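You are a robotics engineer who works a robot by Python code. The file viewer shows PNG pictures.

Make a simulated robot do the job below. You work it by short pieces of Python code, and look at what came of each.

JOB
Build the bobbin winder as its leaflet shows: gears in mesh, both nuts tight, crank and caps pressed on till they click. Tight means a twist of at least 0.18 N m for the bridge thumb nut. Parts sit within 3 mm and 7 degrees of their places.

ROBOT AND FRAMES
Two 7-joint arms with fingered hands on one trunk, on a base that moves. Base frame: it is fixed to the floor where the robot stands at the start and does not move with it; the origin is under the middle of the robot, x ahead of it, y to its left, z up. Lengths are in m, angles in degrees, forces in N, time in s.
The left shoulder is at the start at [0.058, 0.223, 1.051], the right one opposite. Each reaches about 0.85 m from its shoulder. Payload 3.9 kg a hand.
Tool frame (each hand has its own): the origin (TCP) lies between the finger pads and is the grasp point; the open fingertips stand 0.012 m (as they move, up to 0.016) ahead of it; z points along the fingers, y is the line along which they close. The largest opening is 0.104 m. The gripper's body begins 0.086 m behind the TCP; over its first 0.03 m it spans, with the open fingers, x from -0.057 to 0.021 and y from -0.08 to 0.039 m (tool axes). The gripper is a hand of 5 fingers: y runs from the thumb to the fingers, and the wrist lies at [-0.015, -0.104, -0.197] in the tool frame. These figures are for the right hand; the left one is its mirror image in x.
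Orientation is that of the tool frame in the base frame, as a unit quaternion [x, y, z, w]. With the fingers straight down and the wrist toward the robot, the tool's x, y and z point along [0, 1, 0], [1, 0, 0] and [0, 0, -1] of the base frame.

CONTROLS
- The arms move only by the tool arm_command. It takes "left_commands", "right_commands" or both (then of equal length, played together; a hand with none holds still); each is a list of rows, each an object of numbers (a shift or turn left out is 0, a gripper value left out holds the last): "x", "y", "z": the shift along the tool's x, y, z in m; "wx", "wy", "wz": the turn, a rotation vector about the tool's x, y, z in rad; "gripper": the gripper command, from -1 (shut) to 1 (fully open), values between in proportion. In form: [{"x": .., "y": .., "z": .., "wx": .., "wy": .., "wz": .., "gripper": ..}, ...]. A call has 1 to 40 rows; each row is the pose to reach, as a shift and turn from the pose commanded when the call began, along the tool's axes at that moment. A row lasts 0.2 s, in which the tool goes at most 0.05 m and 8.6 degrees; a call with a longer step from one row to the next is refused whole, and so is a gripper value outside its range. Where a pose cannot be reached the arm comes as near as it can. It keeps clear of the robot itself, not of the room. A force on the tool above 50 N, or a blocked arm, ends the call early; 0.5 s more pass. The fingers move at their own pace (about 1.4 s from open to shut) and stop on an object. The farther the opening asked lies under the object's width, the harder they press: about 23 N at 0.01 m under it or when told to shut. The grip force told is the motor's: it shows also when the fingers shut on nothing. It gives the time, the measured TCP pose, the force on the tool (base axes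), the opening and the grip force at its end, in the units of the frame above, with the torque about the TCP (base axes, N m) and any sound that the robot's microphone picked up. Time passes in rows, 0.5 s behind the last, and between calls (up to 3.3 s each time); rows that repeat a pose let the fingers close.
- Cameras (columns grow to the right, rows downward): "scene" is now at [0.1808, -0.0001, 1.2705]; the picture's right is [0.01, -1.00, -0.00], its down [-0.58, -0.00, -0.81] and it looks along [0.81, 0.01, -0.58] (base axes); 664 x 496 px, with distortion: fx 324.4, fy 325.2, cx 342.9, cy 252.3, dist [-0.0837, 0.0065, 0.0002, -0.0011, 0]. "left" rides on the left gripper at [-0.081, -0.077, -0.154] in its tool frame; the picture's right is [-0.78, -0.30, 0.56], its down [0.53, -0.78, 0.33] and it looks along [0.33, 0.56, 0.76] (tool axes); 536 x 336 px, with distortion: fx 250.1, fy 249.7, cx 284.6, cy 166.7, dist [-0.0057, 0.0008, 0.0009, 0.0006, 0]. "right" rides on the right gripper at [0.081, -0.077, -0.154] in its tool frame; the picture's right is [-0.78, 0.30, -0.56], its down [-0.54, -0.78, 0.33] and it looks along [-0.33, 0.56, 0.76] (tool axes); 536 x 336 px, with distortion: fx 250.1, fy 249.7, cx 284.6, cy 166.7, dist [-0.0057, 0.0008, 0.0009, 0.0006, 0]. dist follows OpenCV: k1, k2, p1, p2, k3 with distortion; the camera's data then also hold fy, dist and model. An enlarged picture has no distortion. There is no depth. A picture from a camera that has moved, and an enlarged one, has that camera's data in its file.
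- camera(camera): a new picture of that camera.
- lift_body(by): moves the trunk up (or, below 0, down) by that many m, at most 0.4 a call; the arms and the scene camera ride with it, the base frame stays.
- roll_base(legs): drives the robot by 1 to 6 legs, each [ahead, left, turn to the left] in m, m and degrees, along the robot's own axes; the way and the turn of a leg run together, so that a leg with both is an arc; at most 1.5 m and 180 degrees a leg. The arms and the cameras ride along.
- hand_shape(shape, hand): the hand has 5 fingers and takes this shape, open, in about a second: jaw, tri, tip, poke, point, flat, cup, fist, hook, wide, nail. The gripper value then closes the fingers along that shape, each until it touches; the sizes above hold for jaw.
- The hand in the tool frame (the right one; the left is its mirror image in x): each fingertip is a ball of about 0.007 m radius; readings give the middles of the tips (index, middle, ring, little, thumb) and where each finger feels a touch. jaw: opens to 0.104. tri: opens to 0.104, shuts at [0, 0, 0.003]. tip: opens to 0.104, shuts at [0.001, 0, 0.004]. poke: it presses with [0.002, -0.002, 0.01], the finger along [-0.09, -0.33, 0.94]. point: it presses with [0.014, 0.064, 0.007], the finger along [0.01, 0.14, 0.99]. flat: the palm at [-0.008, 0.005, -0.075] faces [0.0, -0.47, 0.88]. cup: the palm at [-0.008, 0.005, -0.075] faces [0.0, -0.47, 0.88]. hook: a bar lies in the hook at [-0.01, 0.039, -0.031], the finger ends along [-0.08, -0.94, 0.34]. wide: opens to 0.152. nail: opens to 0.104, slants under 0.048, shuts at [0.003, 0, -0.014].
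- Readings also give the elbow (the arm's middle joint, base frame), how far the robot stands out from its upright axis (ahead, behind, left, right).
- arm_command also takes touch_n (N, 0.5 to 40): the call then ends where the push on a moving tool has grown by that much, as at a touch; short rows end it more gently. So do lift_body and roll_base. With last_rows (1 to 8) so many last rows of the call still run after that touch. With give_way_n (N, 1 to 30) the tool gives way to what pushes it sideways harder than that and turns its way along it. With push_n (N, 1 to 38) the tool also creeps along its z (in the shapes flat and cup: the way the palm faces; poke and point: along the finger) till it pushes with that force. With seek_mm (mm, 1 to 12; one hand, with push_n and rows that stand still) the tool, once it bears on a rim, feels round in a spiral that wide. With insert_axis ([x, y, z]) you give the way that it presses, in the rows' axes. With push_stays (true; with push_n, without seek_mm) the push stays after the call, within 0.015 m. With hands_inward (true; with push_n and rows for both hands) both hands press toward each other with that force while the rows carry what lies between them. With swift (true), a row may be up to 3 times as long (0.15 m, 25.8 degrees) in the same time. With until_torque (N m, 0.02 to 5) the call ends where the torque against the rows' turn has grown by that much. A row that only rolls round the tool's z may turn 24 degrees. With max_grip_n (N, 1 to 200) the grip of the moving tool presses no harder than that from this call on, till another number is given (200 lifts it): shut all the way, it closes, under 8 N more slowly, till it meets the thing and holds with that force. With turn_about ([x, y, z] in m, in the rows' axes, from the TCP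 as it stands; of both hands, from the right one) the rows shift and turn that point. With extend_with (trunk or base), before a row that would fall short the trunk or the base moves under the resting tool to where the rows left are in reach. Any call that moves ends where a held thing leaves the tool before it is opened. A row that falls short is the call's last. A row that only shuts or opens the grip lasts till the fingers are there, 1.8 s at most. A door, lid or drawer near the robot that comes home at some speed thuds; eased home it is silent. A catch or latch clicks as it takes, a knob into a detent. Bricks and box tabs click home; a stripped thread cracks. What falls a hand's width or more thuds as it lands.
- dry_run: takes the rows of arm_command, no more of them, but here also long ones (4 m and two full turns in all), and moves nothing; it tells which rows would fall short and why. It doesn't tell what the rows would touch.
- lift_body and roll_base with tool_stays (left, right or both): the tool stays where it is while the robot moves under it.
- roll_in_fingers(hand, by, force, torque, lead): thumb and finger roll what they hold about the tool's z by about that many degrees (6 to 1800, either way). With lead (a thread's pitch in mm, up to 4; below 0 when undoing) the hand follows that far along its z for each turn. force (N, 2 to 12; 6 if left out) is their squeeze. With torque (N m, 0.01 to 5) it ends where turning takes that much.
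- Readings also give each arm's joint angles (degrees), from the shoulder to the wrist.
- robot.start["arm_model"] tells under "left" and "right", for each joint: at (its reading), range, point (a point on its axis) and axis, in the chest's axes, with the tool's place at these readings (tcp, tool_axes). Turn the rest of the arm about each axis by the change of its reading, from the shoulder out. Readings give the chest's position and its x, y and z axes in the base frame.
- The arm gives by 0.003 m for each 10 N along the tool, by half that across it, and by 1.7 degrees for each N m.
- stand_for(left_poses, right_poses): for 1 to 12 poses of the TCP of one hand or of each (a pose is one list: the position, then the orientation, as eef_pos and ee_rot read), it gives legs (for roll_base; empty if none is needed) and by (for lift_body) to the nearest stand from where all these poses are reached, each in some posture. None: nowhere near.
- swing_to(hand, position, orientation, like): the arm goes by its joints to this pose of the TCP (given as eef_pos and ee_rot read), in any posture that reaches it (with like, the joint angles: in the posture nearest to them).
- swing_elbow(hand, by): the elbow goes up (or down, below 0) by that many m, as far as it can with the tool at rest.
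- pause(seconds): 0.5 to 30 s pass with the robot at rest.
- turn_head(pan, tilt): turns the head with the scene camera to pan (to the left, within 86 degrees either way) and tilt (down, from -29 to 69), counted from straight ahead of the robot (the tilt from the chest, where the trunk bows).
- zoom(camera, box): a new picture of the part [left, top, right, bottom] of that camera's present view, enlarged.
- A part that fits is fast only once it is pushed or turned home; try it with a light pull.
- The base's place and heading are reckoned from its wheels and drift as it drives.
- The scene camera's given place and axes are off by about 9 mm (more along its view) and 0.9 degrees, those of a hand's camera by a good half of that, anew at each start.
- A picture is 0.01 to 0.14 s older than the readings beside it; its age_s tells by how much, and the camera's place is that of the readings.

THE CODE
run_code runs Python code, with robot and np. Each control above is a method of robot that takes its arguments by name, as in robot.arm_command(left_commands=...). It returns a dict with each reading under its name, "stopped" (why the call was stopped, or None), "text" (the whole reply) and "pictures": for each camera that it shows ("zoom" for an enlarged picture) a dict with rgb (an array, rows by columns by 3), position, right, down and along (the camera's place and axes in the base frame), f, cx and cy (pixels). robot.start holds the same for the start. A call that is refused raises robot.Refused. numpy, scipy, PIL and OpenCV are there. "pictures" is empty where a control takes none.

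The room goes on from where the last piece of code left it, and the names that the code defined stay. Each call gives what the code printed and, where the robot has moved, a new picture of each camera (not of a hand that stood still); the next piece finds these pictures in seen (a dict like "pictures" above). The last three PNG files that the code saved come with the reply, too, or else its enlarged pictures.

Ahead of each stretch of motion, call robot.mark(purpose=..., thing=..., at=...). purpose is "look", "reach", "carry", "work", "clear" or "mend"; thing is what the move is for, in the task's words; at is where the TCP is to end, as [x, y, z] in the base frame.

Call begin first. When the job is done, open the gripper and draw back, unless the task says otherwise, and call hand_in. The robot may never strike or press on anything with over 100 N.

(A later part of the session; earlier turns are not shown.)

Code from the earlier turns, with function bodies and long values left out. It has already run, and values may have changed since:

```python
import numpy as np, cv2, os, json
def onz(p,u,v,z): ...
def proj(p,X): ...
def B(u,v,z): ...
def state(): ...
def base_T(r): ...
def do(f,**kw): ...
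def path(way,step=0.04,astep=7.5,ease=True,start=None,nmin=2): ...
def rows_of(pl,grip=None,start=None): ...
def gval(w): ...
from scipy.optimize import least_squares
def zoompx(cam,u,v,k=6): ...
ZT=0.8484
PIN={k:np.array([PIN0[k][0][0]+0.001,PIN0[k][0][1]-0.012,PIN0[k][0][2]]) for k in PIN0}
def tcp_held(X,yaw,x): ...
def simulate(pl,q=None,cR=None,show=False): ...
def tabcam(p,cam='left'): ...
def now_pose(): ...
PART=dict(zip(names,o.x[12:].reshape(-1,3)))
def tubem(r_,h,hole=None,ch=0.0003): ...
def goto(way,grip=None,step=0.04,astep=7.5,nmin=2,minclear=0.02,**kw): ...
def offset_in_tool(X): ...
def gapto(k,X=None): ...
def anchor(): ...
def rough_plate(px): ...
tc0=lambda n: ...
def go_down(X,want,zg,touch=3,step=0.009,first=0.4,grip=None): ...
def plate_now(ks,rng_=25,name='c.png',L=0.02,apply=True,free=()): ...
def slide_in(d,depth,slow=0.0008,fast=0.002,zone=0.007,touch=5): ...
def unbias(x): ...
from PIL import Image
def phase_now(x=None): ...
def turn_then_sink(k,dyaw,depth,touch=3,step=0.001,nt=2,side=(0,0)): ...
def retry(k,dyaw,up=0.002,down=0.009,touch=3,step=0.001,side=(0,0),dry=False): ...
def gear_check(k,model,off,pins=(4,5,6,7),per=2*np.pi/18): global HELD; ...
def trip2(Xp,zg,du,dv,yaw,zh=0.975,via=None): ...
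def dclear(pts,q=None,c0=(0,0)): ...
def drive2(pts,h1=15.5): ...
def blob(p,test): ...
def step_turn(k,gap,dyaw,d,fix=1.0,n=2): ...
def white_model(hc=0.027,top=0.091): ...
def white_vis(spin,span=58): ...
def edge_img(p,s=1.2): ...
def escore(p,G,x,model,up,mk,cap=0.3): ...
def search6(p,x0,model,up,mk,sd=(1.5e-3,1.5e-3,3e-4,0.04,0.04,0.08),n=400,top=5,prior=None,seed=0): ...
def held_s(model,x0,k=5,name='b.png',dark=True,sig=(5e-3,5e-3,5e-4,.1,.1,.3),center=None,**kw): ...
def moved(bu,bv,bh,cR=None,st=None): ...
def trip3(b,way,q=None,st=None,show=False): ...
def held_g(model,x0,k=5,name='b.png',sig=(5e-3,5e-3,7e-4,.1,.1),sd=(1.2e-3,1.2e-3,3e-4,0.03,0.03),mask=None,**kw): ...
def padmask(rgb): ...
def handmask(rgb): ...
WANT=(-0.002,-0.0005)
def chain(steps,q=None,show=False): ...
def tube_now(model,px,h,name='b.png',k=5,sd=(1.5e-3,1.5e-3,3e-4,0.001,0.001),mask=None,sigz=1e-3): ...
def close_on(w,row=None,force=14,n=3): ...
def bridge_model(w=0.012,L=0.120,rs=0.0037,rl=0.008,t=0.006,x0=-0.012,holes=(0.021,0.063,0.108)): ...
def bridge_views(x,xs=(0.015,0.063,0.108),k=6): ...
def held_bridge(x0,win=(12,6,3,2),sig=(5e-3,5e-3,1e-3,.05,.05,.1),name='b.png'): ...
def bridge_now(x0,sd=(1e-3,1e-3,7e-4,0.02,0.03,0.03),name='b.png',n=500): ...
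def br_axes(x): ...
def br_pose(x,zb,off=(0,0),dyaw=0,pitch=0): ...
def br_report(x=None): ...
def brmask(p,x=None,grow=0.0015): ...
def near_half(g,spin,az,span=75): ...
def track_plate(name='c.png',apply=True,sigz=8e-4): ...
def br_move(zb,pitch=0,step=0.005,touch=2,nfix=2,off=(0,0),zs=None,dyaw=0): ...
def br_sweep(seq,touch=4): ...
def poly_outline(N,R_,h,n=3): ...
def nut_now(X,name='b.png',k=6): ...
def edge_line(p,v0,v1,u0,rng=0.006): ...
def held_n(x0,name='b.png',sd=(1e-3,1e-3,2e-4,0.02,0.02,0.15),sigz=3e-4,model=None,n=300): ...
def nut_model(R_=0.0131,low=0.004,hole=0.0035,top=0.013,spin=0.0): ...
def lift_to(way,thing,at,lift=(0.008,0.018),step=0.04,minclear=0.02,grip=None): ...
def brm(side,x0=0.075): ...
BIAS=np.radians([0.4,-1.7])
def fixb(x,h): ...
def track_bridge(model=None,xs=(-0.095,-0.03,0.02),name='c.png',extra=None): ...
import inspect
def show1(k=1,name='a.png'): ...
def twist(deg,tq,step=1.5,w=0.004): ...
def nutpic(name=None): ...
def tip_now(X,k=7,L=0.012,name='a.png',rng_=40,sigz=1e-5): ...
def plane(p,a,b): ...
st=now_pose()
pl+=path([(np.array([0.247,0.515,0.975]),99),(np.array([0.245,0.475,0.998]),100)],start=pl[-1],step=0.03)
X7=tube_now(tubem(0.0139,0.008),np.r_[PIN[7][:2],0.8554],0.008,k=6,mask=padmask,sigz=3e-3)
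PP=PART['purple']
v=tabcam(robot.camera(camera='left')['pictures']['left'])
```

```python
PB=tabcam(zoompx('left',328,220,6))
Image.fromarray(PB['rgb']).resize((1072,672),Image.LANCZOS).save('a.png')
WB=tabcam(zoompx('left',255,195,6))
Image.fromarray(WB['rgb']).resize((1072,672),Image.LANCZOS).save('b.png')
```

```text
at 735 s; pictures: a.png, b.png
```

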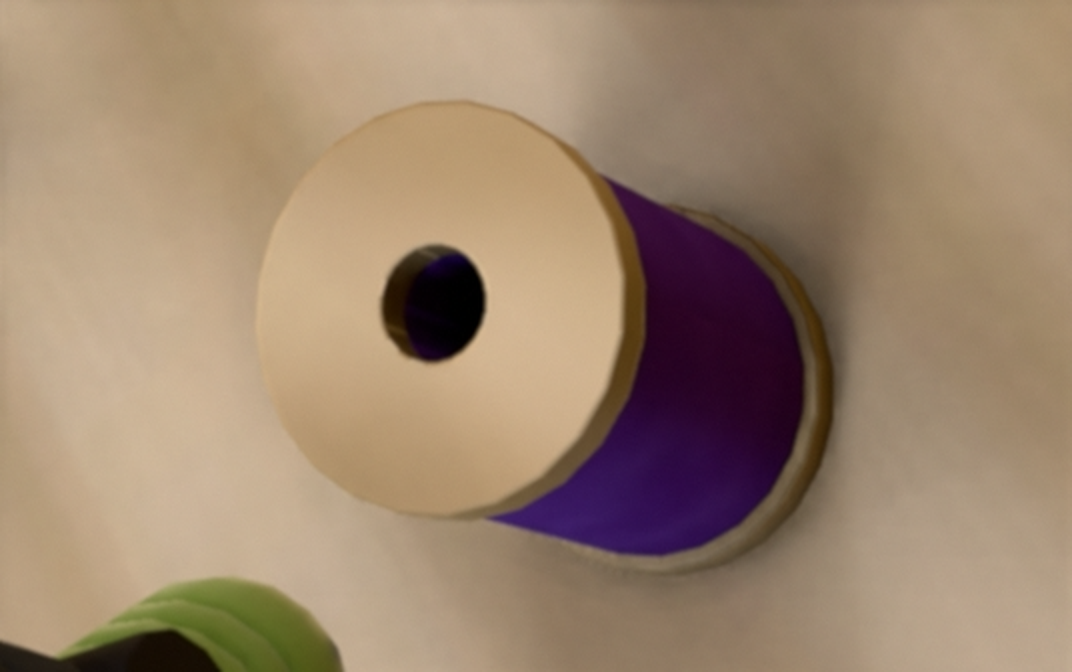

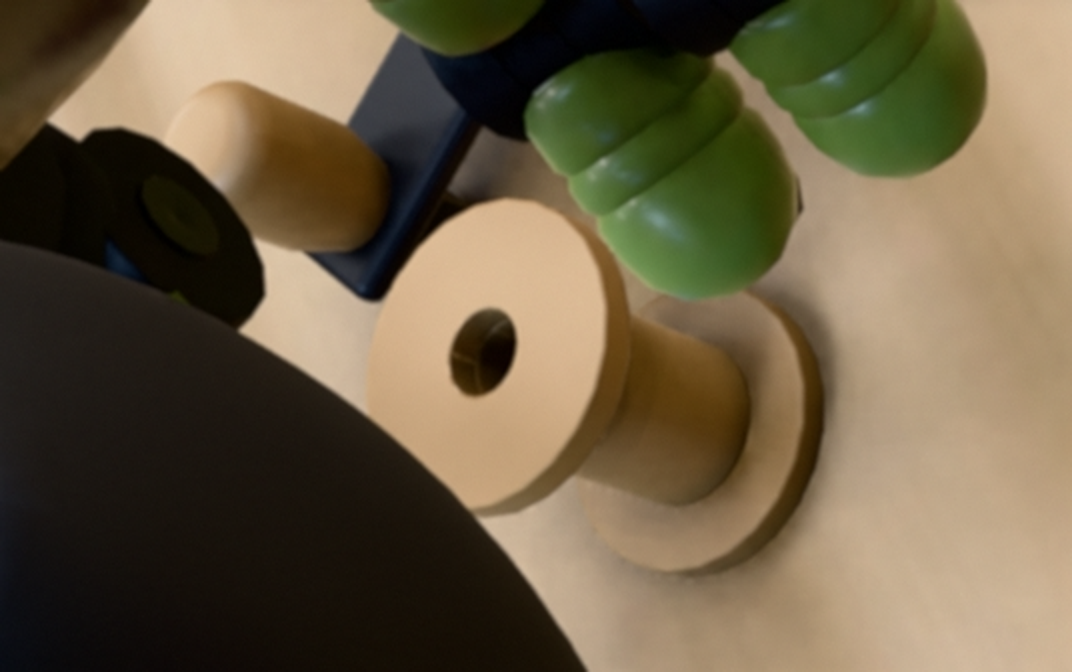

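```python
def circ_res(p,c,z,r_,pts):
    return [np.hypot(*(onz(p,u/2-0.25,w/2-0.25,z)[:2]-c))-r_ for u,w in pts]
top=[(455,100),(257,315),(440,516),(623,305),(298,178),(303,455),(556,143),(578,440)]
bore=[(381,305),(486,300),(437,244),(432,362)]
bot=[(832,390),(800,497),(665,573),(792,272)]
thr=[(803,385),(650,554),(755,507),(762,265)]
f=lambda x:np.r_[circ_res(PB,x[:2],ZT+x[2],x[3],top),circ_res(PB,x[:2],ZT+x[2],x[4],bore),circ_res(PB,x[:2],ZT,x[3],bot),circ_res(PB,x[:2],ZT+0.004,x[5],thr)]*1e3
o=least_squares(f,[0.71,0.06,0.045,0.016,0.0045,0.014],x_scale=1e-3);print(o.x*1e3,o.fun.round(2));PBX=o.x
top=[(510,198),(368,385),(470,508),(606,330),(410,265),(580,430)]
bore=[(449,360),(517,345),(492,307),(474,397)]
bot=[(824,405),(690,574),(785,520),(790,315)]
thr=[(749,400),(680,504),(730,470),(725,352)]
f=lambda x:np.r_[circ_res(WB,x[:2],ZT+x[2],x[3],top),circ_res(WB,x[:2],ZT+x[2],x[4],bore),circ_res(WB,x[:2],ZT,x[3],bot),circ_res(WB,x[:2],ZT+0.004,x[5],thr)]*1e3
o=least_squares(f,[0.65,0.137,0.04,0.016,0.0045,0.009],x_scale=1e-3);print(o.x*1e3,o.fun.round(2));WBX=o.x
```

```text
[712.4161  64.5546  45.585   16.2549   4.625   15.1437] [ 0.08 -0.29  0.16 -0.18  0.24 -0.01 -0.18  0.13 -0.04 -0.01  0.04  0.01 -0.02  0.02  0.04  0.02 -0.08 -0.08  0.04  0.11]
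[648.2338 142.7888  37.6555  16.1688   4.6497   9.0922] [ 0.24 -0.12 -0.06 -0.22 -0.27  0.38  0.16 -0.3   0.1   0.05  0.06 -0.05 -0.04  0.08 -0.05  0.07 -0.01 -0.01]
at 735 s; pictures: none, as the robot has not moved
```

```python
def bobm(H=0.0458,R_=0.0161,hole=0.0046,r2=0.015,t=0.004,t2=0.012):
    return [('c',H,R_,'far'),('c',H,hole,'all'),('c',0.0002,R_,'near'),('c',t,r2,'near'),('s',t+0.008,H-t2,r2),('c',H-t,R_,'near')]
M_P=bobm()
XP=tube_now(M_P,np.r_[PBX[:2],ZT],0.046,k=6,mask=padmask,sigz=1e-3,name='a.png');print(XP,offset_in_tool(XP)*1e3)
r=go_down(XP,WANT,XP[2]+0.0405,touch=3,step=0.012)
RAW=held_g(M_P,np.r_[offset_in_tool(XP),0,0],k=5,sig=(5e-3,5e-3,2e-3,.02,.02),sd=(1.2e-3,1.2e-3,5e-4,0.005,0.005))
```

```text
search [np.float64(0.939), np.float64(0.939)]
fit [712.7  64.7 848.4] tilt/spin [-0. -0.] sd [0.1 0.1 0.3] [0.1 0.1] med px 0.29 233
[0.7127 0.0647 0.8484] [ -3.7765   3.3036 102.423 ]
stop None | t 738.2 | p [0.709  0.0659 0.8858] yaw 82.0 tiltvec [ 0.13 -0.1 ] | F [ 0.  -0.5 -0.4] Tq [0.009 0.004 0.02 ] | w 0.0479 gf 0.0
   q [36.6, 111.9, -99.7, 126.7, 9.0, -49.6, 136.5] elbow [ 0.528 -0.015  1.346] clear 0.185 chest [ 0.697 -0.523  1.264]
   extra {"left joints allow a turn about the tool's z of": [360.0, -80.0]}
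   search [np.float64(0.988), np.float64(0.988), np.float64(0.988), np.float64(0.988), np.float64(0.987)]
fit [-2.7 -1.9 38.9] tilt/spin [ 0.1 -0.1] sd [0.1 0.1 0.3] [0.1 0.1] med px 0.27 234
at 738 s; pictures: scene, left, a.png, b.png
```

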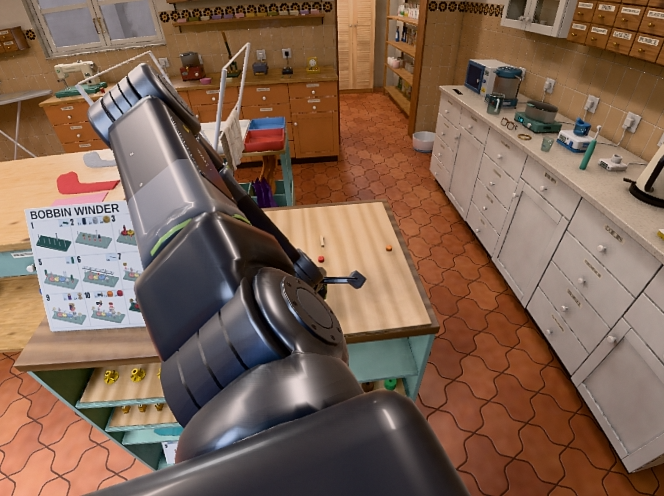

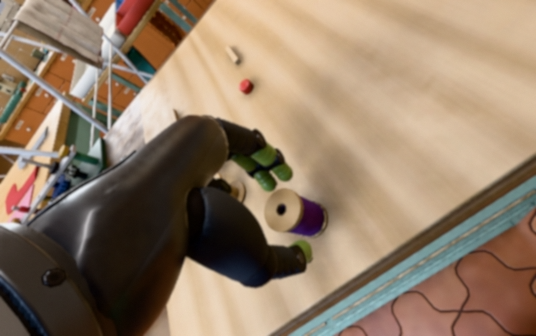

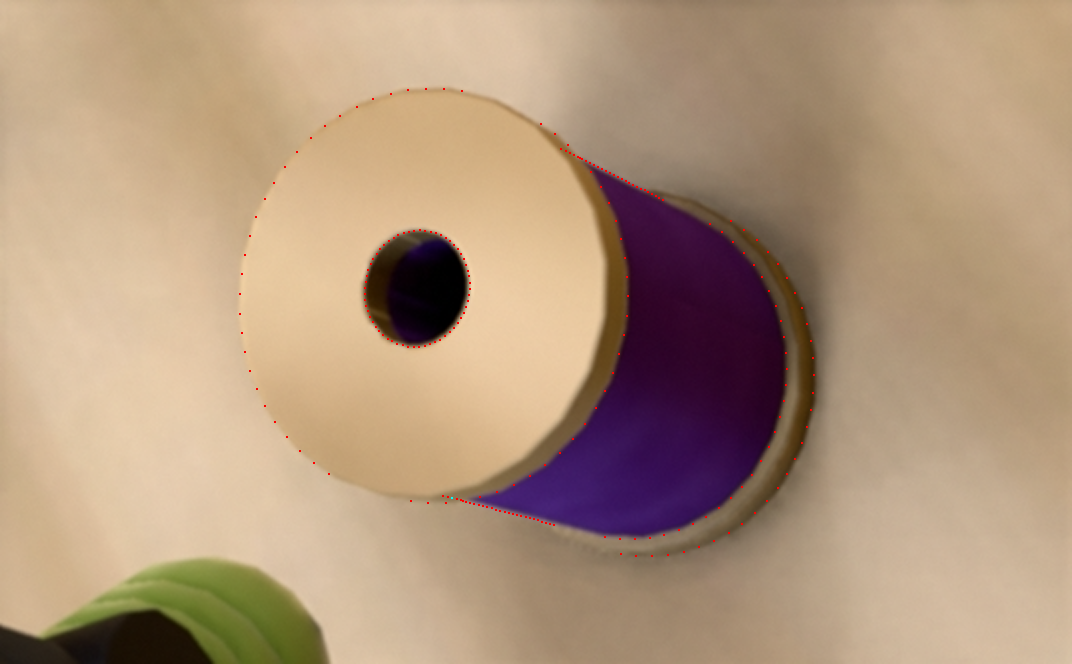

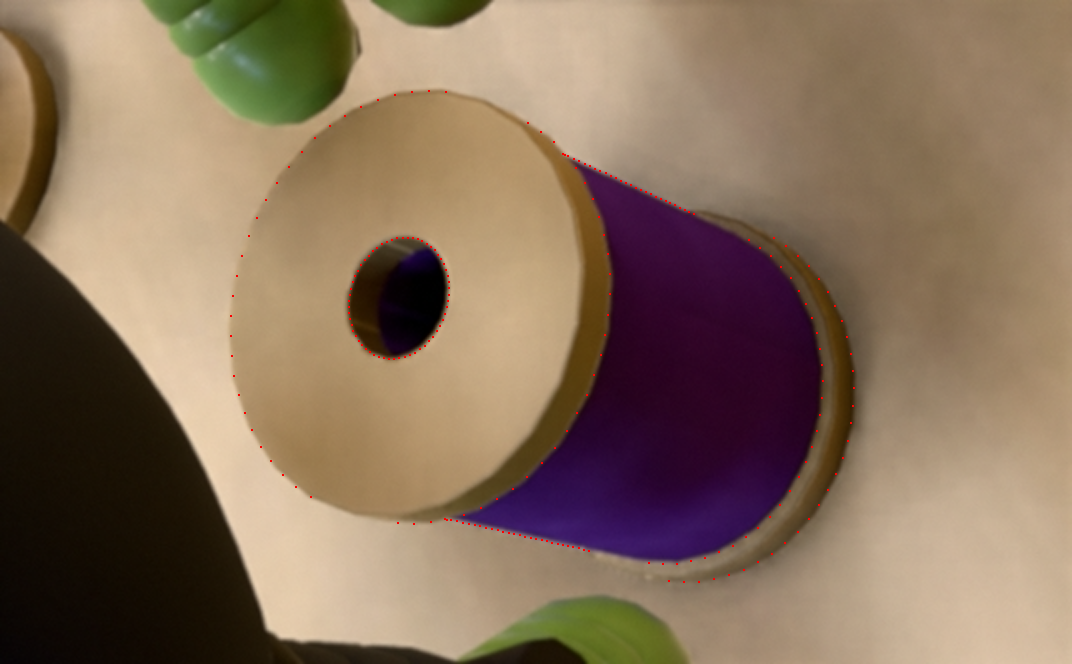

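```python
r=close_on(0.017,dict(x=float(RAW[0]-WANT[0]),y=float(RAW[1]-WANT[1]),z=-0.0005),force=12,n=2)
t=r['left_touch'];assert t[0] and t[1] and t[4],t
RAW=held_g(M_P,np.r_[WANT,0.0394,0,0],k=5,sig=(5e-3,5e-3,1.5e-3,.1,.1),sd=(1.0e-3,1.0e-3,5e-4,0.02,0.02))
```

```text
stop None | t 739.9 | p [0.7113 0.0644 0.8877] yaw 82.0 tiltvec [ 0.13 -0.1 ] | F [ 0.2  0.5 -0.1] Tq [0.059 0.015 0.02 ] | w 0.0188 gf 9.5
   q [36.6, 111.8, -99.6, 127.1, 9.0, -50.1, 136.5] elbow [ 0.529 -0.014  1.345] clear 0.187 chest [ 0.697 -0.523  1.264]
   extra {'left_mean force': [-0.1, 0.04, 0.56], 'left_touch': [[-0.0063, 0.0111, 0.0046], [0.0083, 0.0126, 0.0041], None, None, [-0.0003, -0.0144, 0.0029]], 'right_mean force': [-0.11, 0.08, -0.46], "left joints allow a turn about the tool's z of": [360.0, -80.0]}
   tips [[-0.0095, 0.0152, 0.0044], [0.0094, 0.0172, 0.0041], [0.0244, -0.0072, -0.0621], [0.036, -0.0079, -0.0671], [-0.0003, -0.0183, 0.0024]]
   search [np.float64(0.813), np.float64(0.813), np.float64(0.812), np.float64(0.808), np.float64(0.797)]
fit [-0.3 -1.8 39. ] tilt/spin [ 0.8 -0.1] sd [0.1 0.1 0.3] [0.2 0.2] med px 0.33 209
at 740 s; pictures: scene, left, b.png
```

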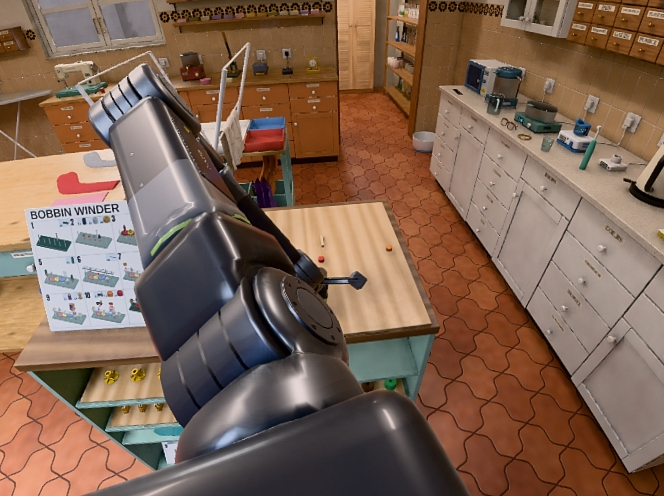

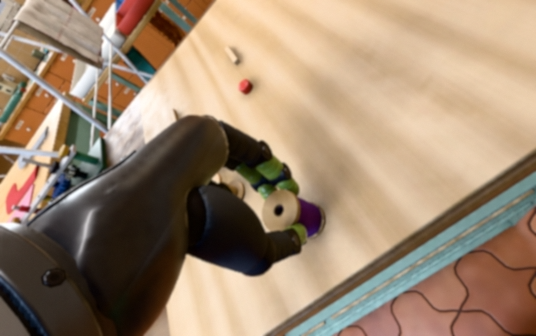

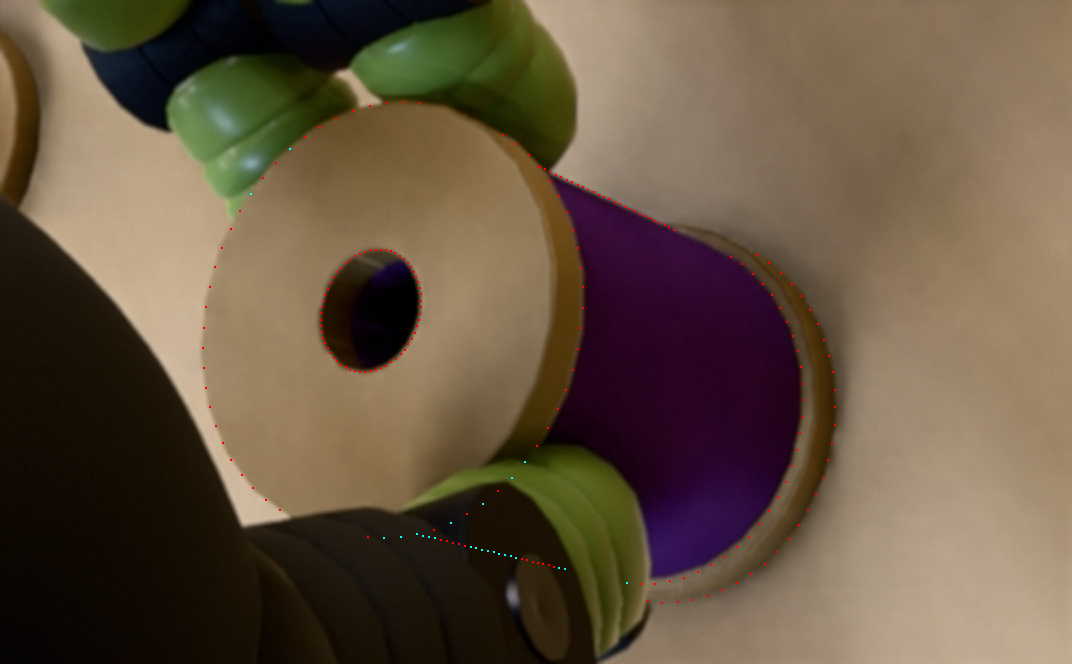

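```python
bu,bv,_=base_T(state())
r=lift_to([(np.array([0.706,0.075,0.958]),84),(np.array([bu-0.097,bv+0.812,1.03]),98)],'purple bobbin',np.r_[PIN[7][:2],0.903],lift=(0.008,0.02,0.034))
t=r['left_touch'];print(t);assert t[0] and t[1] and t[4]
RAW=held_g(M_P,RAW,k=5,sig=(5e-3,5e-3,1.5e-3,.1,.1),sd=(1.0e-3,1.0e-3,5e-4,0.02,0.02))
assert RAW[2]<0.043
r=drive2([(0.64,-0.365),(0.352,-0.320)])
pc=robot.camera(camera='left')['pictures']['left']
Image.fromarray(pc['rgb']).resize((1072,672),Image.LANCZOS).save('a.png')
v=tabcam(pc)
for k in PIN: print(k, proj(v,PIN[k]).round(1))
```

```text
plan [  6. 124. -74.  85.  99. -16.  70.] 0.102 22.0
stop None | t 743.7 | p [0.6274 0.2973 1.0308] yaw 98.0 tiltvec [-0.16  0.55] | F [ 0.6 -1.5  0.3] Tq [ 0.013 -0.005  0.01 ] | w 0.0206 gf 8.1
   q [5.6, 124.1, -74.8, 85.0, 97.0, -15.2, 72.3] elbow [ 0.585 -0.031  1.429] clear 0.1 chest [ 0.697 -0.523  1.265]
   extra {'left_touch': [[-0.005, 0.011, 0.0041], [0.0084, 0.0123, 0.004], None, None, [0.0017, -0.014, 0.0034]], "left joints allow a turn about the tool's z of": [10.0, -100.0]}
[[-0.005, 0.011, 0.0041], [0.0084, 0.0123, 0.004], None, None, [0.0017, -0.014, 0.0034]]
   search [np.float64(0.807), np.float64(0.807), np.float64(0.807), np.float64(0.807), np.float64(0.806)]
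fit [ 1.3 -2.1 39.2] tilt/spin [1.6 1.1] sd [0.1 0.1 0.3] [0.2 0.1] med px 0.3 205
stop None | t 747.5 | p [0.2577 0.4904 1.0309] yaw 98.1 tiltvec [-0.09  0.33] | F [-0.7 -0.5  0.4] Tq [-0.014 -0.017 -0.03 ] | w 0.0206 gf 7.5
   q [5.6, 124.1, -74.9, 85.1, 96.9, -15.1, 72.5] elbow [0.222 0.162 1.436] clear 0.141 chest [ 0.328 -0.33   1.264]
   extra {'left_touch': [[-0.0048, 0.0115, 0.0038], [0.0083, 0.0124, 0.0033], None, None, [0.0009, -0.0149, 0.0029]]}
   base [ 0.3599 -0.3236 15.8097] min clear 0.092
1 [[256.5 288.4]]
2 [[296.6 275.5]]
3 [[318.3 262.5]]
4 [[350.  248.1]]
5 [[389.2 234. ]]
6 [[426.5 210.4]]
7 [[326.7 200. ]]
at 747 s; pictures: scene, right, left, b.png, a.png
```

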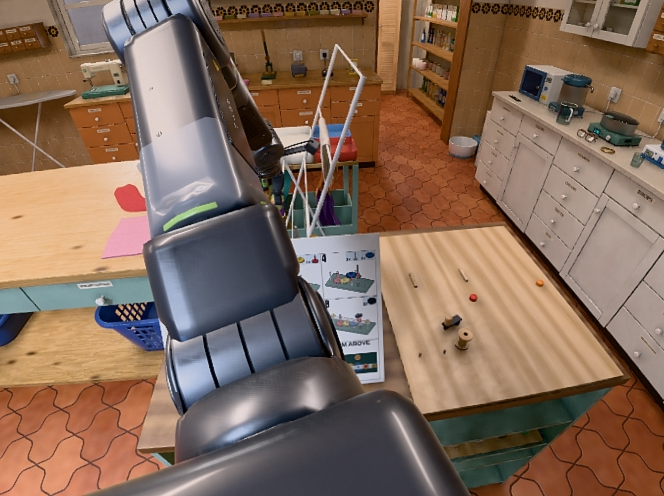

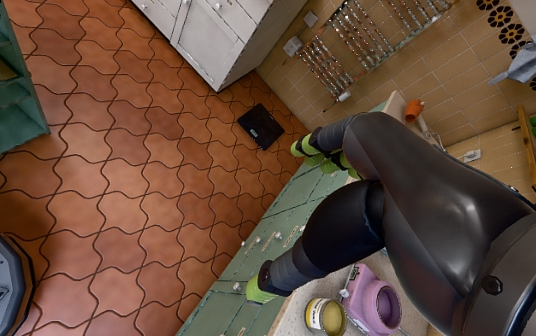

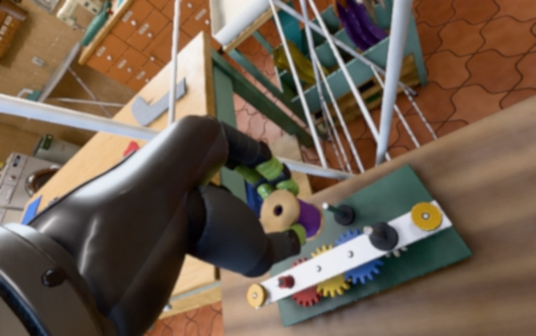

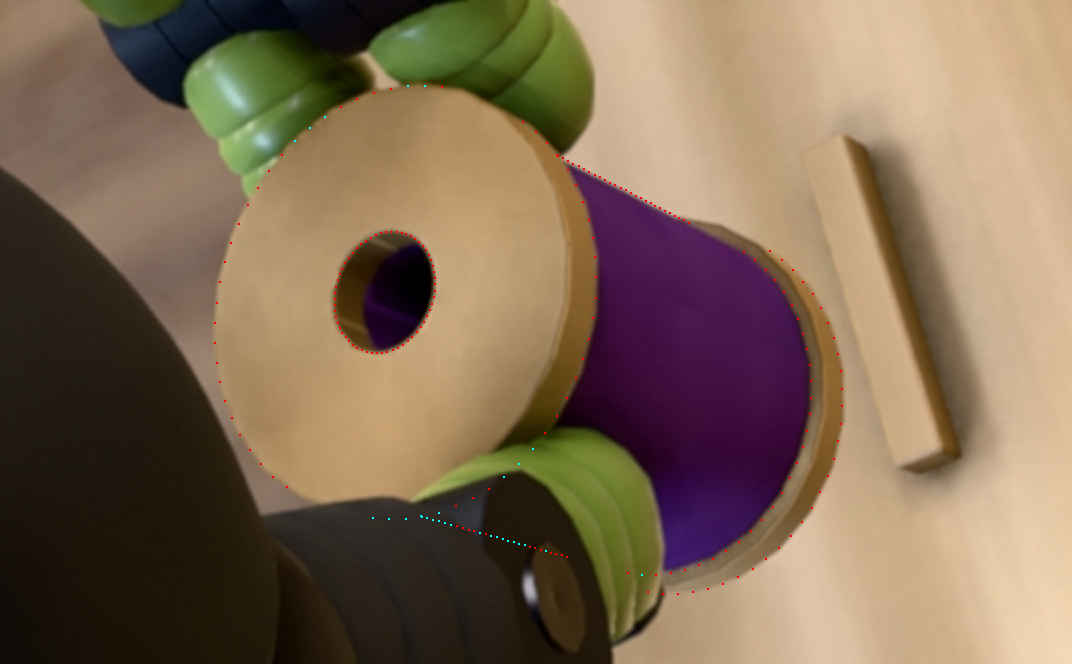

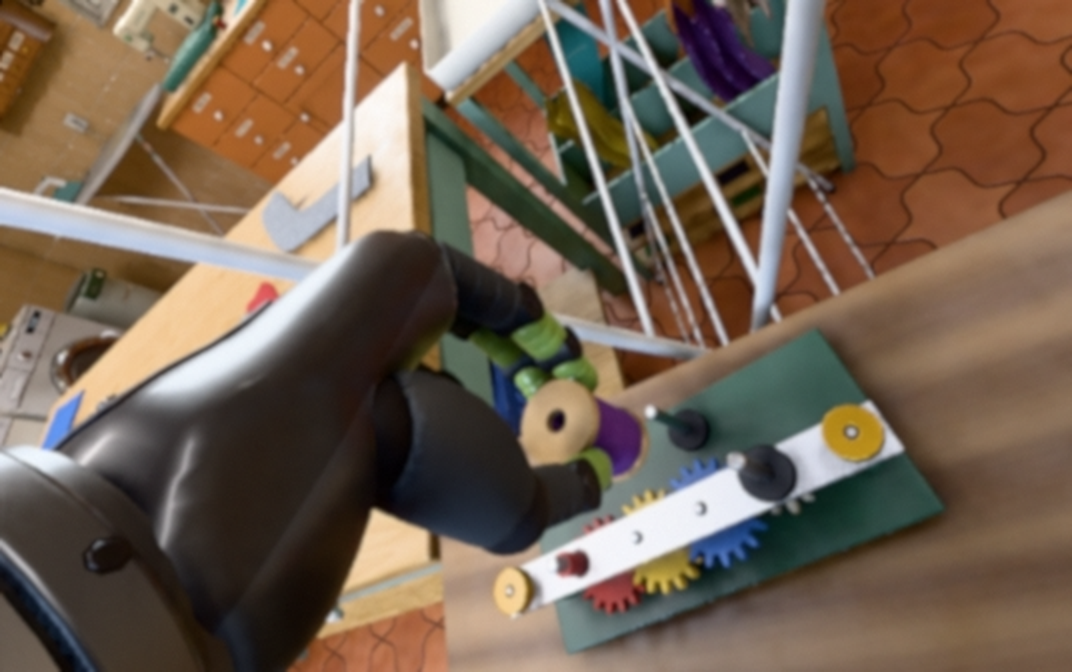

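```python
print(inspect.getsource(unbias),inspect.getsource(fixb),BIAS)
BIAS_OLD=BIAS;BIAS=np.zeros(2)
rough_plate({6:(425.5,216),1:(254.5,295.5),7:(325.5,205.5)})
x=plate_now([1,4,6,7],L=0.001,rng_=15)
anchor()
RAW=held_g(M_P,RAW,k=5,sig=(5e-3,5e-3,1.5e-3,.1,.1),sd=(6e-4,6e-4,3e-4,0.01,0.01));HELD=RAW.copy()
d=gapto(7)
```

```text
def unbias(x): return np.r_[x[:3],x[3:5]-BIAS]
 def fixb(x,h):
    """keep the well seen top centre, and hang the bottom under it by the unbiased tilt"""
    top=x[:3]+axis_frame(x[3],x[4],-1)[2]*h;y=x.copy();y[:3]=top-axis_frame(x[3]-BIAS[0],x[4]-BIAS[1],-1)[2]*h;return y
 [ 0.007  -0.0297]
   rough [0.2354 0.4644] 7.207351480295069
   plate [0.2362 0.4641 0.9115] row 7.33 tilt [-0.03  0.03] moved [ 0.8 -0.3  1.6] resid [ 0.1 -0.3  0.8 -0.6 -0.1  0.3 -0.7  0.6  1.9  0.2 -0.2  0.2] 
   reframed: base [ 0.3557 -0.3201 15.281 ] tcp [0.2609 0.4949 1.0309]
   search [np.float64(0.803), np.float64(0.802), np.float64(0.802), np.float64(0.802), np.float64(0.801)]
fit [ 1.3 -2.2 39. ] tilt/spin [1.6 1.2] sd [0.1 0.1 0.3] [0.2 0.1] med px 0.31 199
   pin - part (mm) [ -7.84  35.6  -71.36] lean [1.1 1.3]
at 747 s; pictures: c.png, b.png
```

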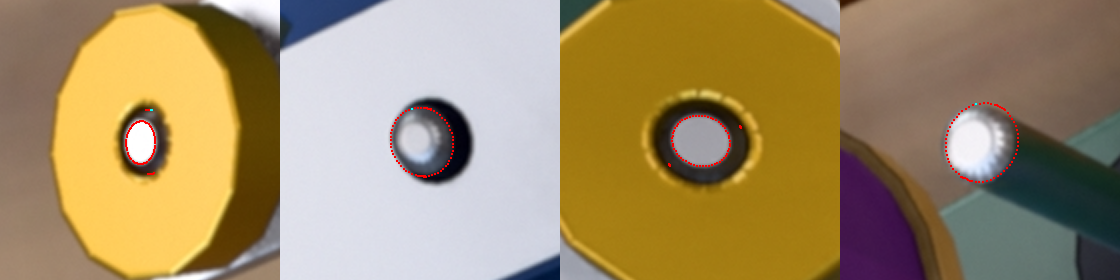

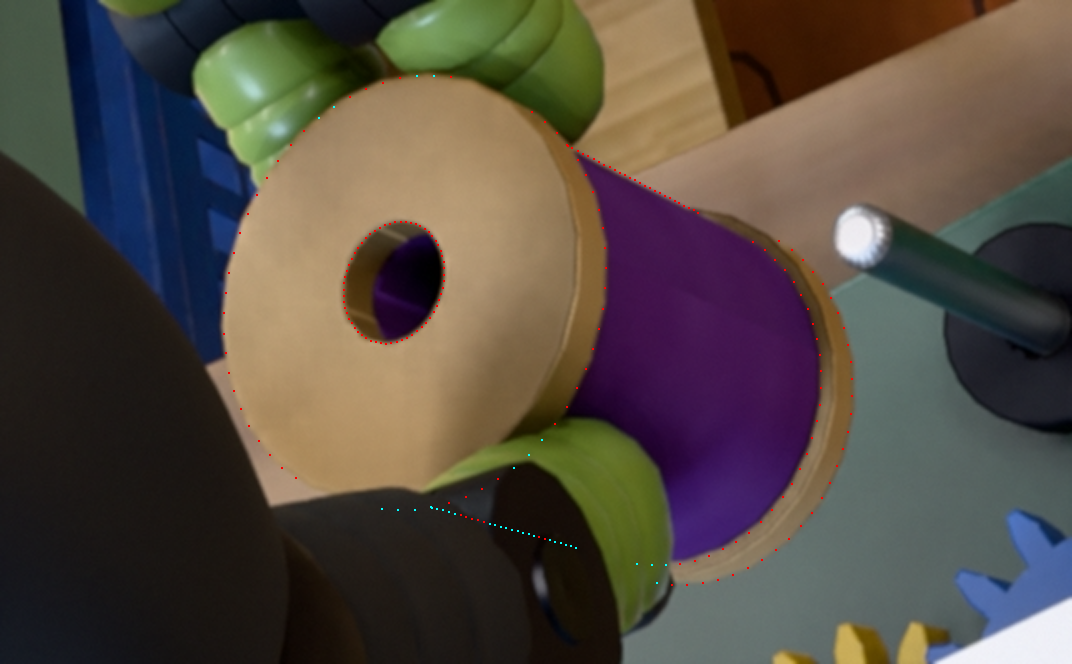

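```python
p_,R_=tcp_held(PIN[7]+[0,0,0.004],98,unbias(HELD))
r=goto([(p_+[0.001,-0.004,0.032],R_),(p_,R_)],step=0.02,nmin=3)
x=plate_now([3,4,6],L=0.001,rng_=15)
RAW=held_g(M_P,RAW,k=5,sig=(5e-3,5e-3,1.5e-3,.1,.1),sd=(6e-4,6e-4,3e-4,0.01,0.01));HELD=RAW.copy()
d=gapto(7)
```

```text
plan: rows 6 q [  3. 112. -74.  73.  93. -12.  76.] clear 0.122 max dq 4.1
stop None | t 749.1 | p [0.2541 0.5287 0.9632] yaw 98.1 tiltvec [0.95 1.7 ] | F [-0.8 -0.1 -0.1] Tq [ 0.011  0.026 -0.03 ] | w 0.0198 gf 7.9
   q [3.8, 111.4, -75.2, 72.3, 93.0, -11.7, 75.4] elbow [0.223 0.201 1.365] clear 0.121 chest [ 0.325 -0.327  1.264]
   extra {'left_touch': [[-0.0052, 0.0112, 0.0039], [0.0081, 0.0117, 0.0039], None, None, [0.0015, -0.0132, 0.0029]], "left joints allow a turn about the tool's z of": [0.0, -60.0]}
   plate [0.2387 0.4679 0.911 ] row 6.78 tilt [0.   0.02] moved [-0.5 -0.8 -0.4] resid [ 0.2 -0.4  0.1  0.5 -0.2 -0.   1.4 -0.   0.   0.1] 
   search [np.float64(0.805), np.float64(0.805), np.float64(0.805), np.float64(0.805), np.float64(0.805)]
fit [ 0.4 -2.5 39. ] tilt/spin [ 1.6 -0.5] sd [0.1 0.1 0.3] [0.2 0.1] med px 0.29 204
   pin - part (mm) [-2.55 -0.65 -4.72] lean [-1.6 -0.2]
at 749 s; pictures: scene, left, c.png, b.png
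```

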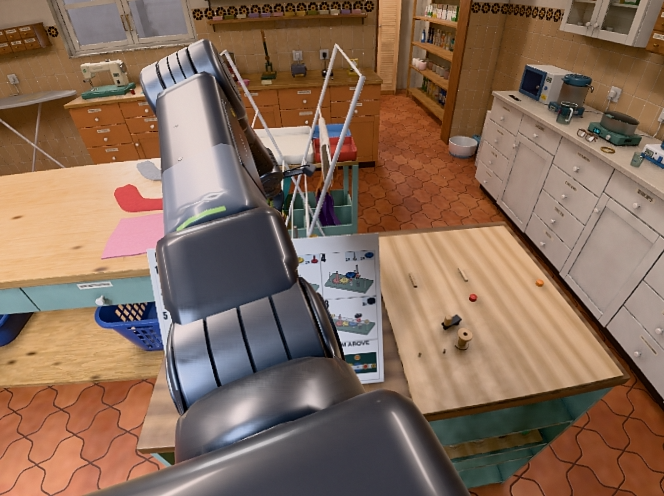

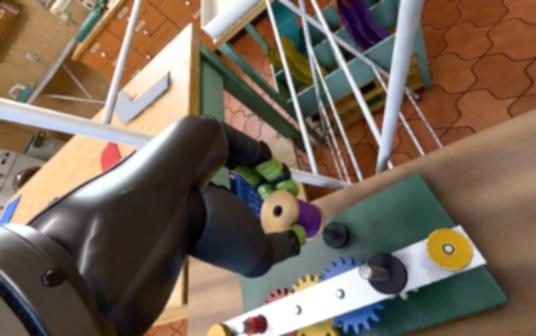

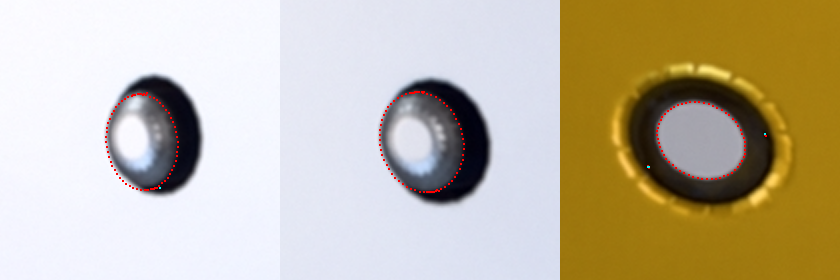

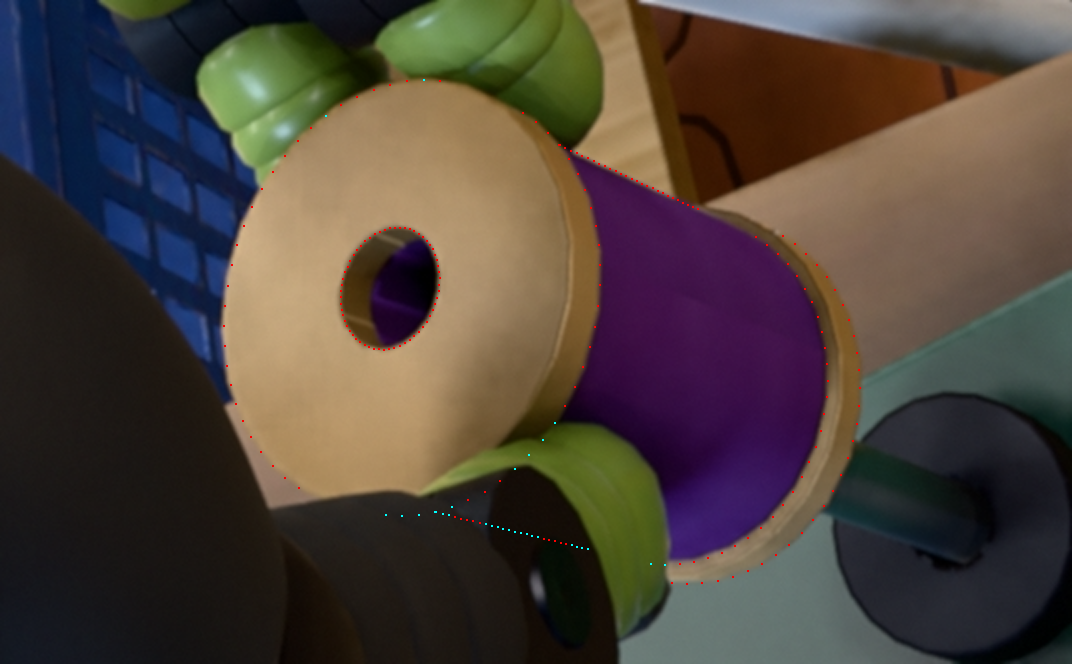

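```python
r=step_turn(7,0.002,0,d)
x=plate_now([3,4,6],L=0.001,rng_=15,name=None)
RAW=held_g(M_P,RAW,k=5,sig=(5e-3,5e-3,1.5e-3,.1,.1),sd=(6e-4,6e-4,3e-4,0.01,0.01),name=None);HELD=RAW.copy()
d=gapto(7)
assert np.hypot(*d[:2])<0.002
z0=now_pose()[0][2]
r=slide_in(d*[0.9,0.9,1],0.0575,zone=0.005,fast=0.004,touch=3.0)
print('sank',(z0-now_pose()[0][2])*1e3, r['left_fingertips'])
RAW=held_g(M_P,RAW,k=5,sig=(5e-3,5e-3,1.5e-3,.1,.1),sd=(6e-4,6e-4,8e-4,0.02,0.02));HELD=RAW.copy()
d=gapto(7)
```

```text
stop None | t 750.1 | p [0.2513 0.528  0.9607] yaw 98.1 tiltvec [-0.76  1.45] | F [ 0.2  0.3 -0.1] Tq [-0.017  0.014 -0.05 ] | w 0.0198 gf 6.5
   q [2.2, 111.0, -73.8, 72.1, 90.9, -13.1, 76.8] elbow [0.229 0.2   1.368] clear 0.119 chest [ 0.325 -0.327  1.264]
   extra {'left_touch': [[-0.0049, 0.0111, 0.0038], [0.0078, 0.0123, 0.0032], None, None, [0.0012, -0.0155, 0.0025]], "left joints allow a turn about the tool's z of": [0.0, -60.0]}
   plate [0.2383 0.4681 0.9098] row 6.70 tilt [0.01 0.01] moved [-0.4  0.2 -1.3] resid [ 0.1 -0.3 -0.1  0.5  0.  -0.2 -0.2 -0.1  0.   0.1] 
   search [np.float64(0.82), np.float64(0.82), np.float64(0.82), np.float64(0.82), np.float64(0.82)]
fit [-0.2 -2.6 39.3] tilt/spin [ 1.4 -1. ] sd [0.1 0.1 0.3] [0.2 0.1] med px 0.31 207
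   pin - part (mm) [-0.04  0.25 -0.93] lean [-0.4 -0.1]
stop None | t 755.4 | p [0.2522 0.5296 0.9003] yaw 98.1 tiltvec [-0.76  1.45] | F [-1.8  0.1  1.3] Tq [ 0.038  0.038 -0.01 ] | w 0.0196 gf 6.2
   q [0.5, 102.6, -72.3, 66.8, 76.0, -12.6, 90.2] elbow [0.227 0.214 1.316] clear 0.088 chest [ 0.325 -0.327  1.264]
   extra {'left_touch': [[-0.0063, 0.01, 0.0044], [0.0079, 0.0114, 0.004], None, None, [0.0011, -0.0135, 0.0026]], "left joints allow a turn about the tool's z of": [60.0, -80.0]}
sank 57.82900439744421 [[-0.0088, 0.0146, 0.0037], [0.0075, 0.0165, 0.004], [0.0249, -0.0039, -0.0651], [0.0365, -0.0048, -0.0704], [0.0008, -0.0198, 0.0027]]
   search [np.float64(0.756), np.float64(0.756), np.float64(0.756), np.float64(0.756), np.float64(0.755)]
fit [ 0.1 -2.5 39.2] tilt/spin [ 1.6 -0.9] sd [0.1 0.1 0.3] [0.2 0.1] med px 0.35 195
   pin - part (mm) [-1.06 -0.88 56.75] lean [-0.4  0.1]
at 755 s; pictures: scene, left, b.png
```

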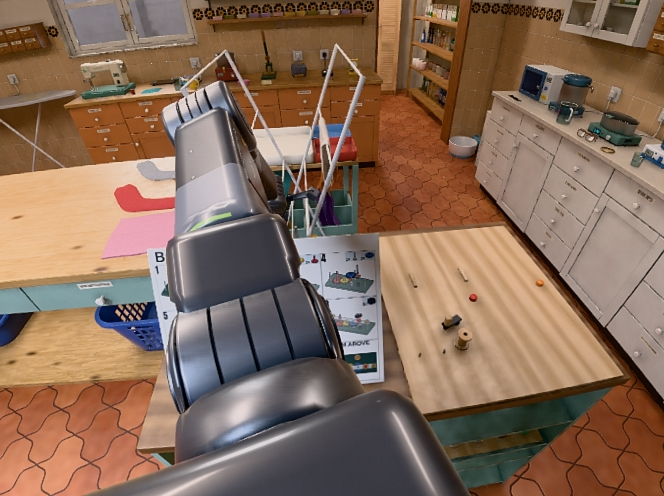

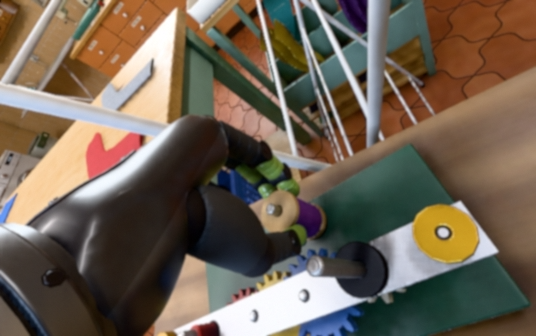

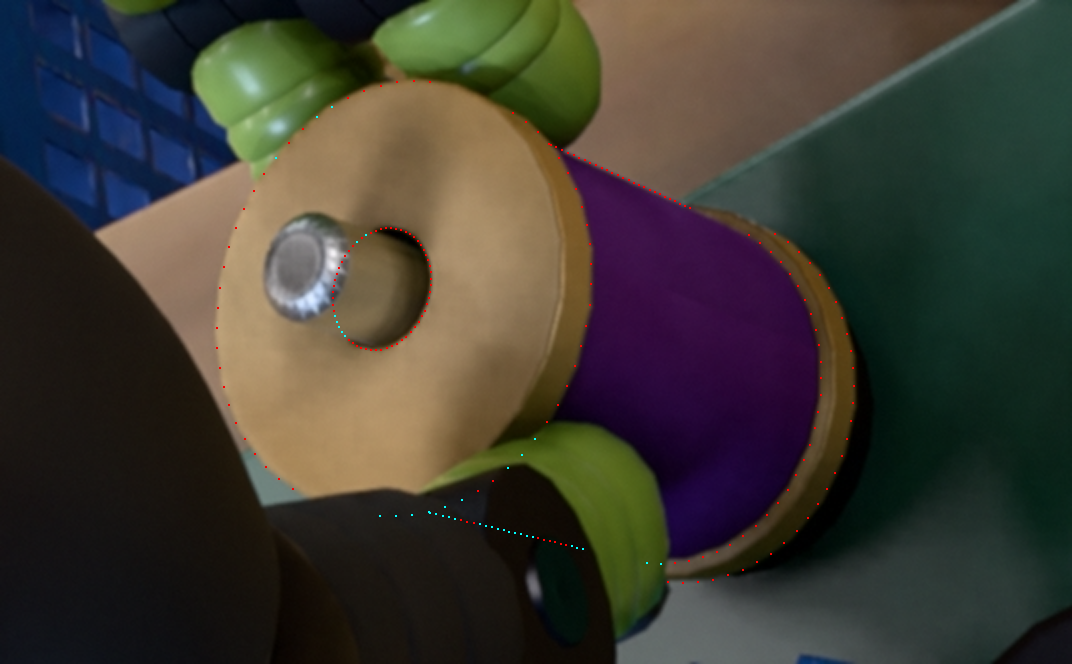

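```python
robot.mark(purpose='clear',thing='purple bobbin',at=list(B(0.245,0.475,0.998)))
st=now_pose();pl=[st]*3+[(st[0]+[0,0,h],st[1]) for h in (0.007,0.02,0.036)];pl+=path([(np.array([0.248,0.515,0.975]),98),(np.array([0.245,0.475,0.998]),98)],start=pl[-1],step=0.03)
print(simulate(pl))
r=do('arm_command',left_commands=rows_of(pl,gval(0.043),start=st))
x=plate_now([6,7],L=0.001,rng_=15,name=None)
X7=tube_now(M_P,np.r_[PIN[7][:2],0.8634],0.046,k=6,mask=padmask,sigz=3e-3);print(X7,PIN[7])
PW=np.array([0.647,0.140,ZT])
for b,yaw in [((0.70,-0.48),58),((0.67,-0.47),58),((0.69,-0.50),62)]:
    print('---',b,yaw)
    chain([('b',(0.63,-0.36,15.5)),('b',(b[0],b[1],15.5)),
       ('a',[(np.r_[PW[:2],0.945],yaw)]),('a',[(np.r_[PW[:2],0.885],yaw)]),('a',[(np.r_[PW[:2],0.95],yaw),(np.array([b[0]-0.075,b[1]+0.80,1.025]),90)]),
       ('b',(0.63,-0.36,15.5)),('b',(0.385,-0.322,15.5)),('a',[(np.r_[PIN[5][:2],1.01],92)]),('a',[(np.r_[PIN[5][:2],0.955],92)])])
```

```text
(array([  3.873 , 122.8808, -78.6713,  88.7621,  75.1437, -10.4237,  96.0853]), 0.089, np.float64(12.2))
stop None | t 759.1 | p [0.2451 0.474  0.9966] yaw 98.1 tiltvec [0.22 0.06] | F [-0.5 -0.1 -0.2] Tq [0.009 0.004 0.02 ] | w 0.0425 gf 0.1
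   q [6.0, 122.6, -79.6, 89.0, 73.8, -11.1, 96.4] elbow [0.22  0.172 1.425] clear 0.11 chest [ 0.324 -0.326  1.264]
   extra {"left joints allow a turn about the tool's z of": [100.0, -100.0]}
   plate [0.2377 0.4682 0.9104] row 6.87 tilt [0.02 0.  ] moved [-0.6  0.1  0.6] resid [-0.2  0.   0.3  0.   0.6  0.3  0.1  0. ] 
   search [np.float64(0.878), np.float64(0.878)]
fit [251.4 529.8 861.8] tilt/spin [-0. -0.] sd [0.2 0.2 0.5] [0.1 0.1] med px 0.34 228
[0.2514 0.5298 0.8618] [0.2515 0.5287 0.9204]
--- (0.7, -0.48) 58
  drive [ 0.63 -0.36 15.5 ] tcp [0.516 0.434 0.999] 98 clear 0.082
  drive [ 0.7  -0.48 15.5 ] tcp [0.586 0.314 0.999] 98 clear 0.056
  arm rows 8 q [  52.  130. -107.  120.   15.  -18.   99.] elbow [ 0.42 -0.05  1.38] clear 0.061 margin 17 dq 13.5
  arm rows 2 q [  66.  124. -122.  115.    6.  -21.  101.] elbow [ 0.42 -0.03  1.32] clear 0.1 margin 23 dq 7.8
  arm rows 9 q [-17. 129. -72.  89.  72.   4. 106.] elbow [0.63 0.01 1.45] clear 0.093 margin 18 dq 16.6
  drive [ 0.63 -0.36 15.5 ] tcp [0.555 0.44  1.025] 90 clear 0.094
  drive [ 0.385 -0.322 15.5  ] tcp [0.31  0.478 1.025] 90 clear 0.107
  arm rows 2 q [ -9. 126. -73.  89.  71.  -1. 103.] elbow [0.29 0.17 1.44] clear 0.119 margin 21 dq 3.9
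  arm rows 2 q [  7. 116. -77.  86.  58. -12. 105.] elbow [0.24 0.19 1.39] clear 0.09 margin 31 dq 9.9
--- (0.67, -0.47) 58
  drive [ 0.63 -0.36 15.5 ] tcp [0.516 0.434 0.999] 98 clear 0.082
  drive [ 0.67 -0.47 15.5 ] tcp [0.556 0.324 0.999] 98 clear 0.037
  arm rows 8 q [  48.  127. -102.  123.   14.  -23.  102.] elbow [ 0.41 -0.02  1.38] clear 0.036 margin 20 dq 13.5
  arm rows 2 q [  61.  120. -117.  118.    4.  -26.  108.] elbow [ 0.41 -0.    1.33] clear 0.1 margin 26 dq 7.9
  arm rows 10 q [-19. 130. -72.  89.  78.   6. 102.] elbow [0.61 0.02 1.45] clear 0.072 margin 17 dq 15.7
  drive [ 0.63 -0.36 15.5 ] tcp [0.555 0.44  1.025] 90 clear 0.075
  drive [ 0.385 -0.322 15.5  ] tcp [0.31  0.478 1.025] 90 clear 0.107
  arm rows 2 q [ -8. 126. -73.  89.  77.  -2.  96.] elbow [0.29 0.17 1.44] clear 0.119 margin 21 dq 6.3
  arm rows 2 q [ 10. 116. -78.  86.  60. -13. 102.] elbow [0.23 0.19 1.39] clear 0.09 margin 31 dq 11.8
--- (0.69, -0.5) 62
  drive [ 0.63 -0.36 15.5 ] tcp [0.516 0.434 0.999] 98 clear 0.082
  drive [ 0.69 -0.5  15.5 ] tcp [0.576 0.294 0.999] 98 clear 0.043
  arm rows 7 q [  48.  127. -102.  118.   18.  -20.  102.] elbow [ 0.43 -0.05  1.38] clear 0.051 margin 20 dq 13.9
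  arm rows 2 q [  62.  120. -117.  112.    8.  -23.  106.] elbow [ 0.43 -0.03  1.33] clear 0.103 margin 27 dq 7.9
  arm rows 9 q [-17. 129. -72.  89.  74.   5. 104.] elbow [ 0.63 -0.01  1.45] clear 0.084 margin 18 dq 16.0
  drive [ 0.63 -0.36 15.5 ] tcp [0.555 0.44  1.025] 90 clear 0.081
  drive [ 0.385 -0.322 15.5  ] tcp [0.31  0.478 1.025] 90 clear 0.107
  arm rows 2 q [ -9. 126. -73.  89.  73.  -2. 101.] elbow [0.29 0.17 1.44] clear 0.119 margin 21 dq 4.5
  arm rows 2 q [  8. 116. -78.  86.  59. -13. 104.] elbow [0.24 0.19 1.39] clear 0.09 margin 31 dq 10.7
at 759 s; pictures: scene, left, b.png
```

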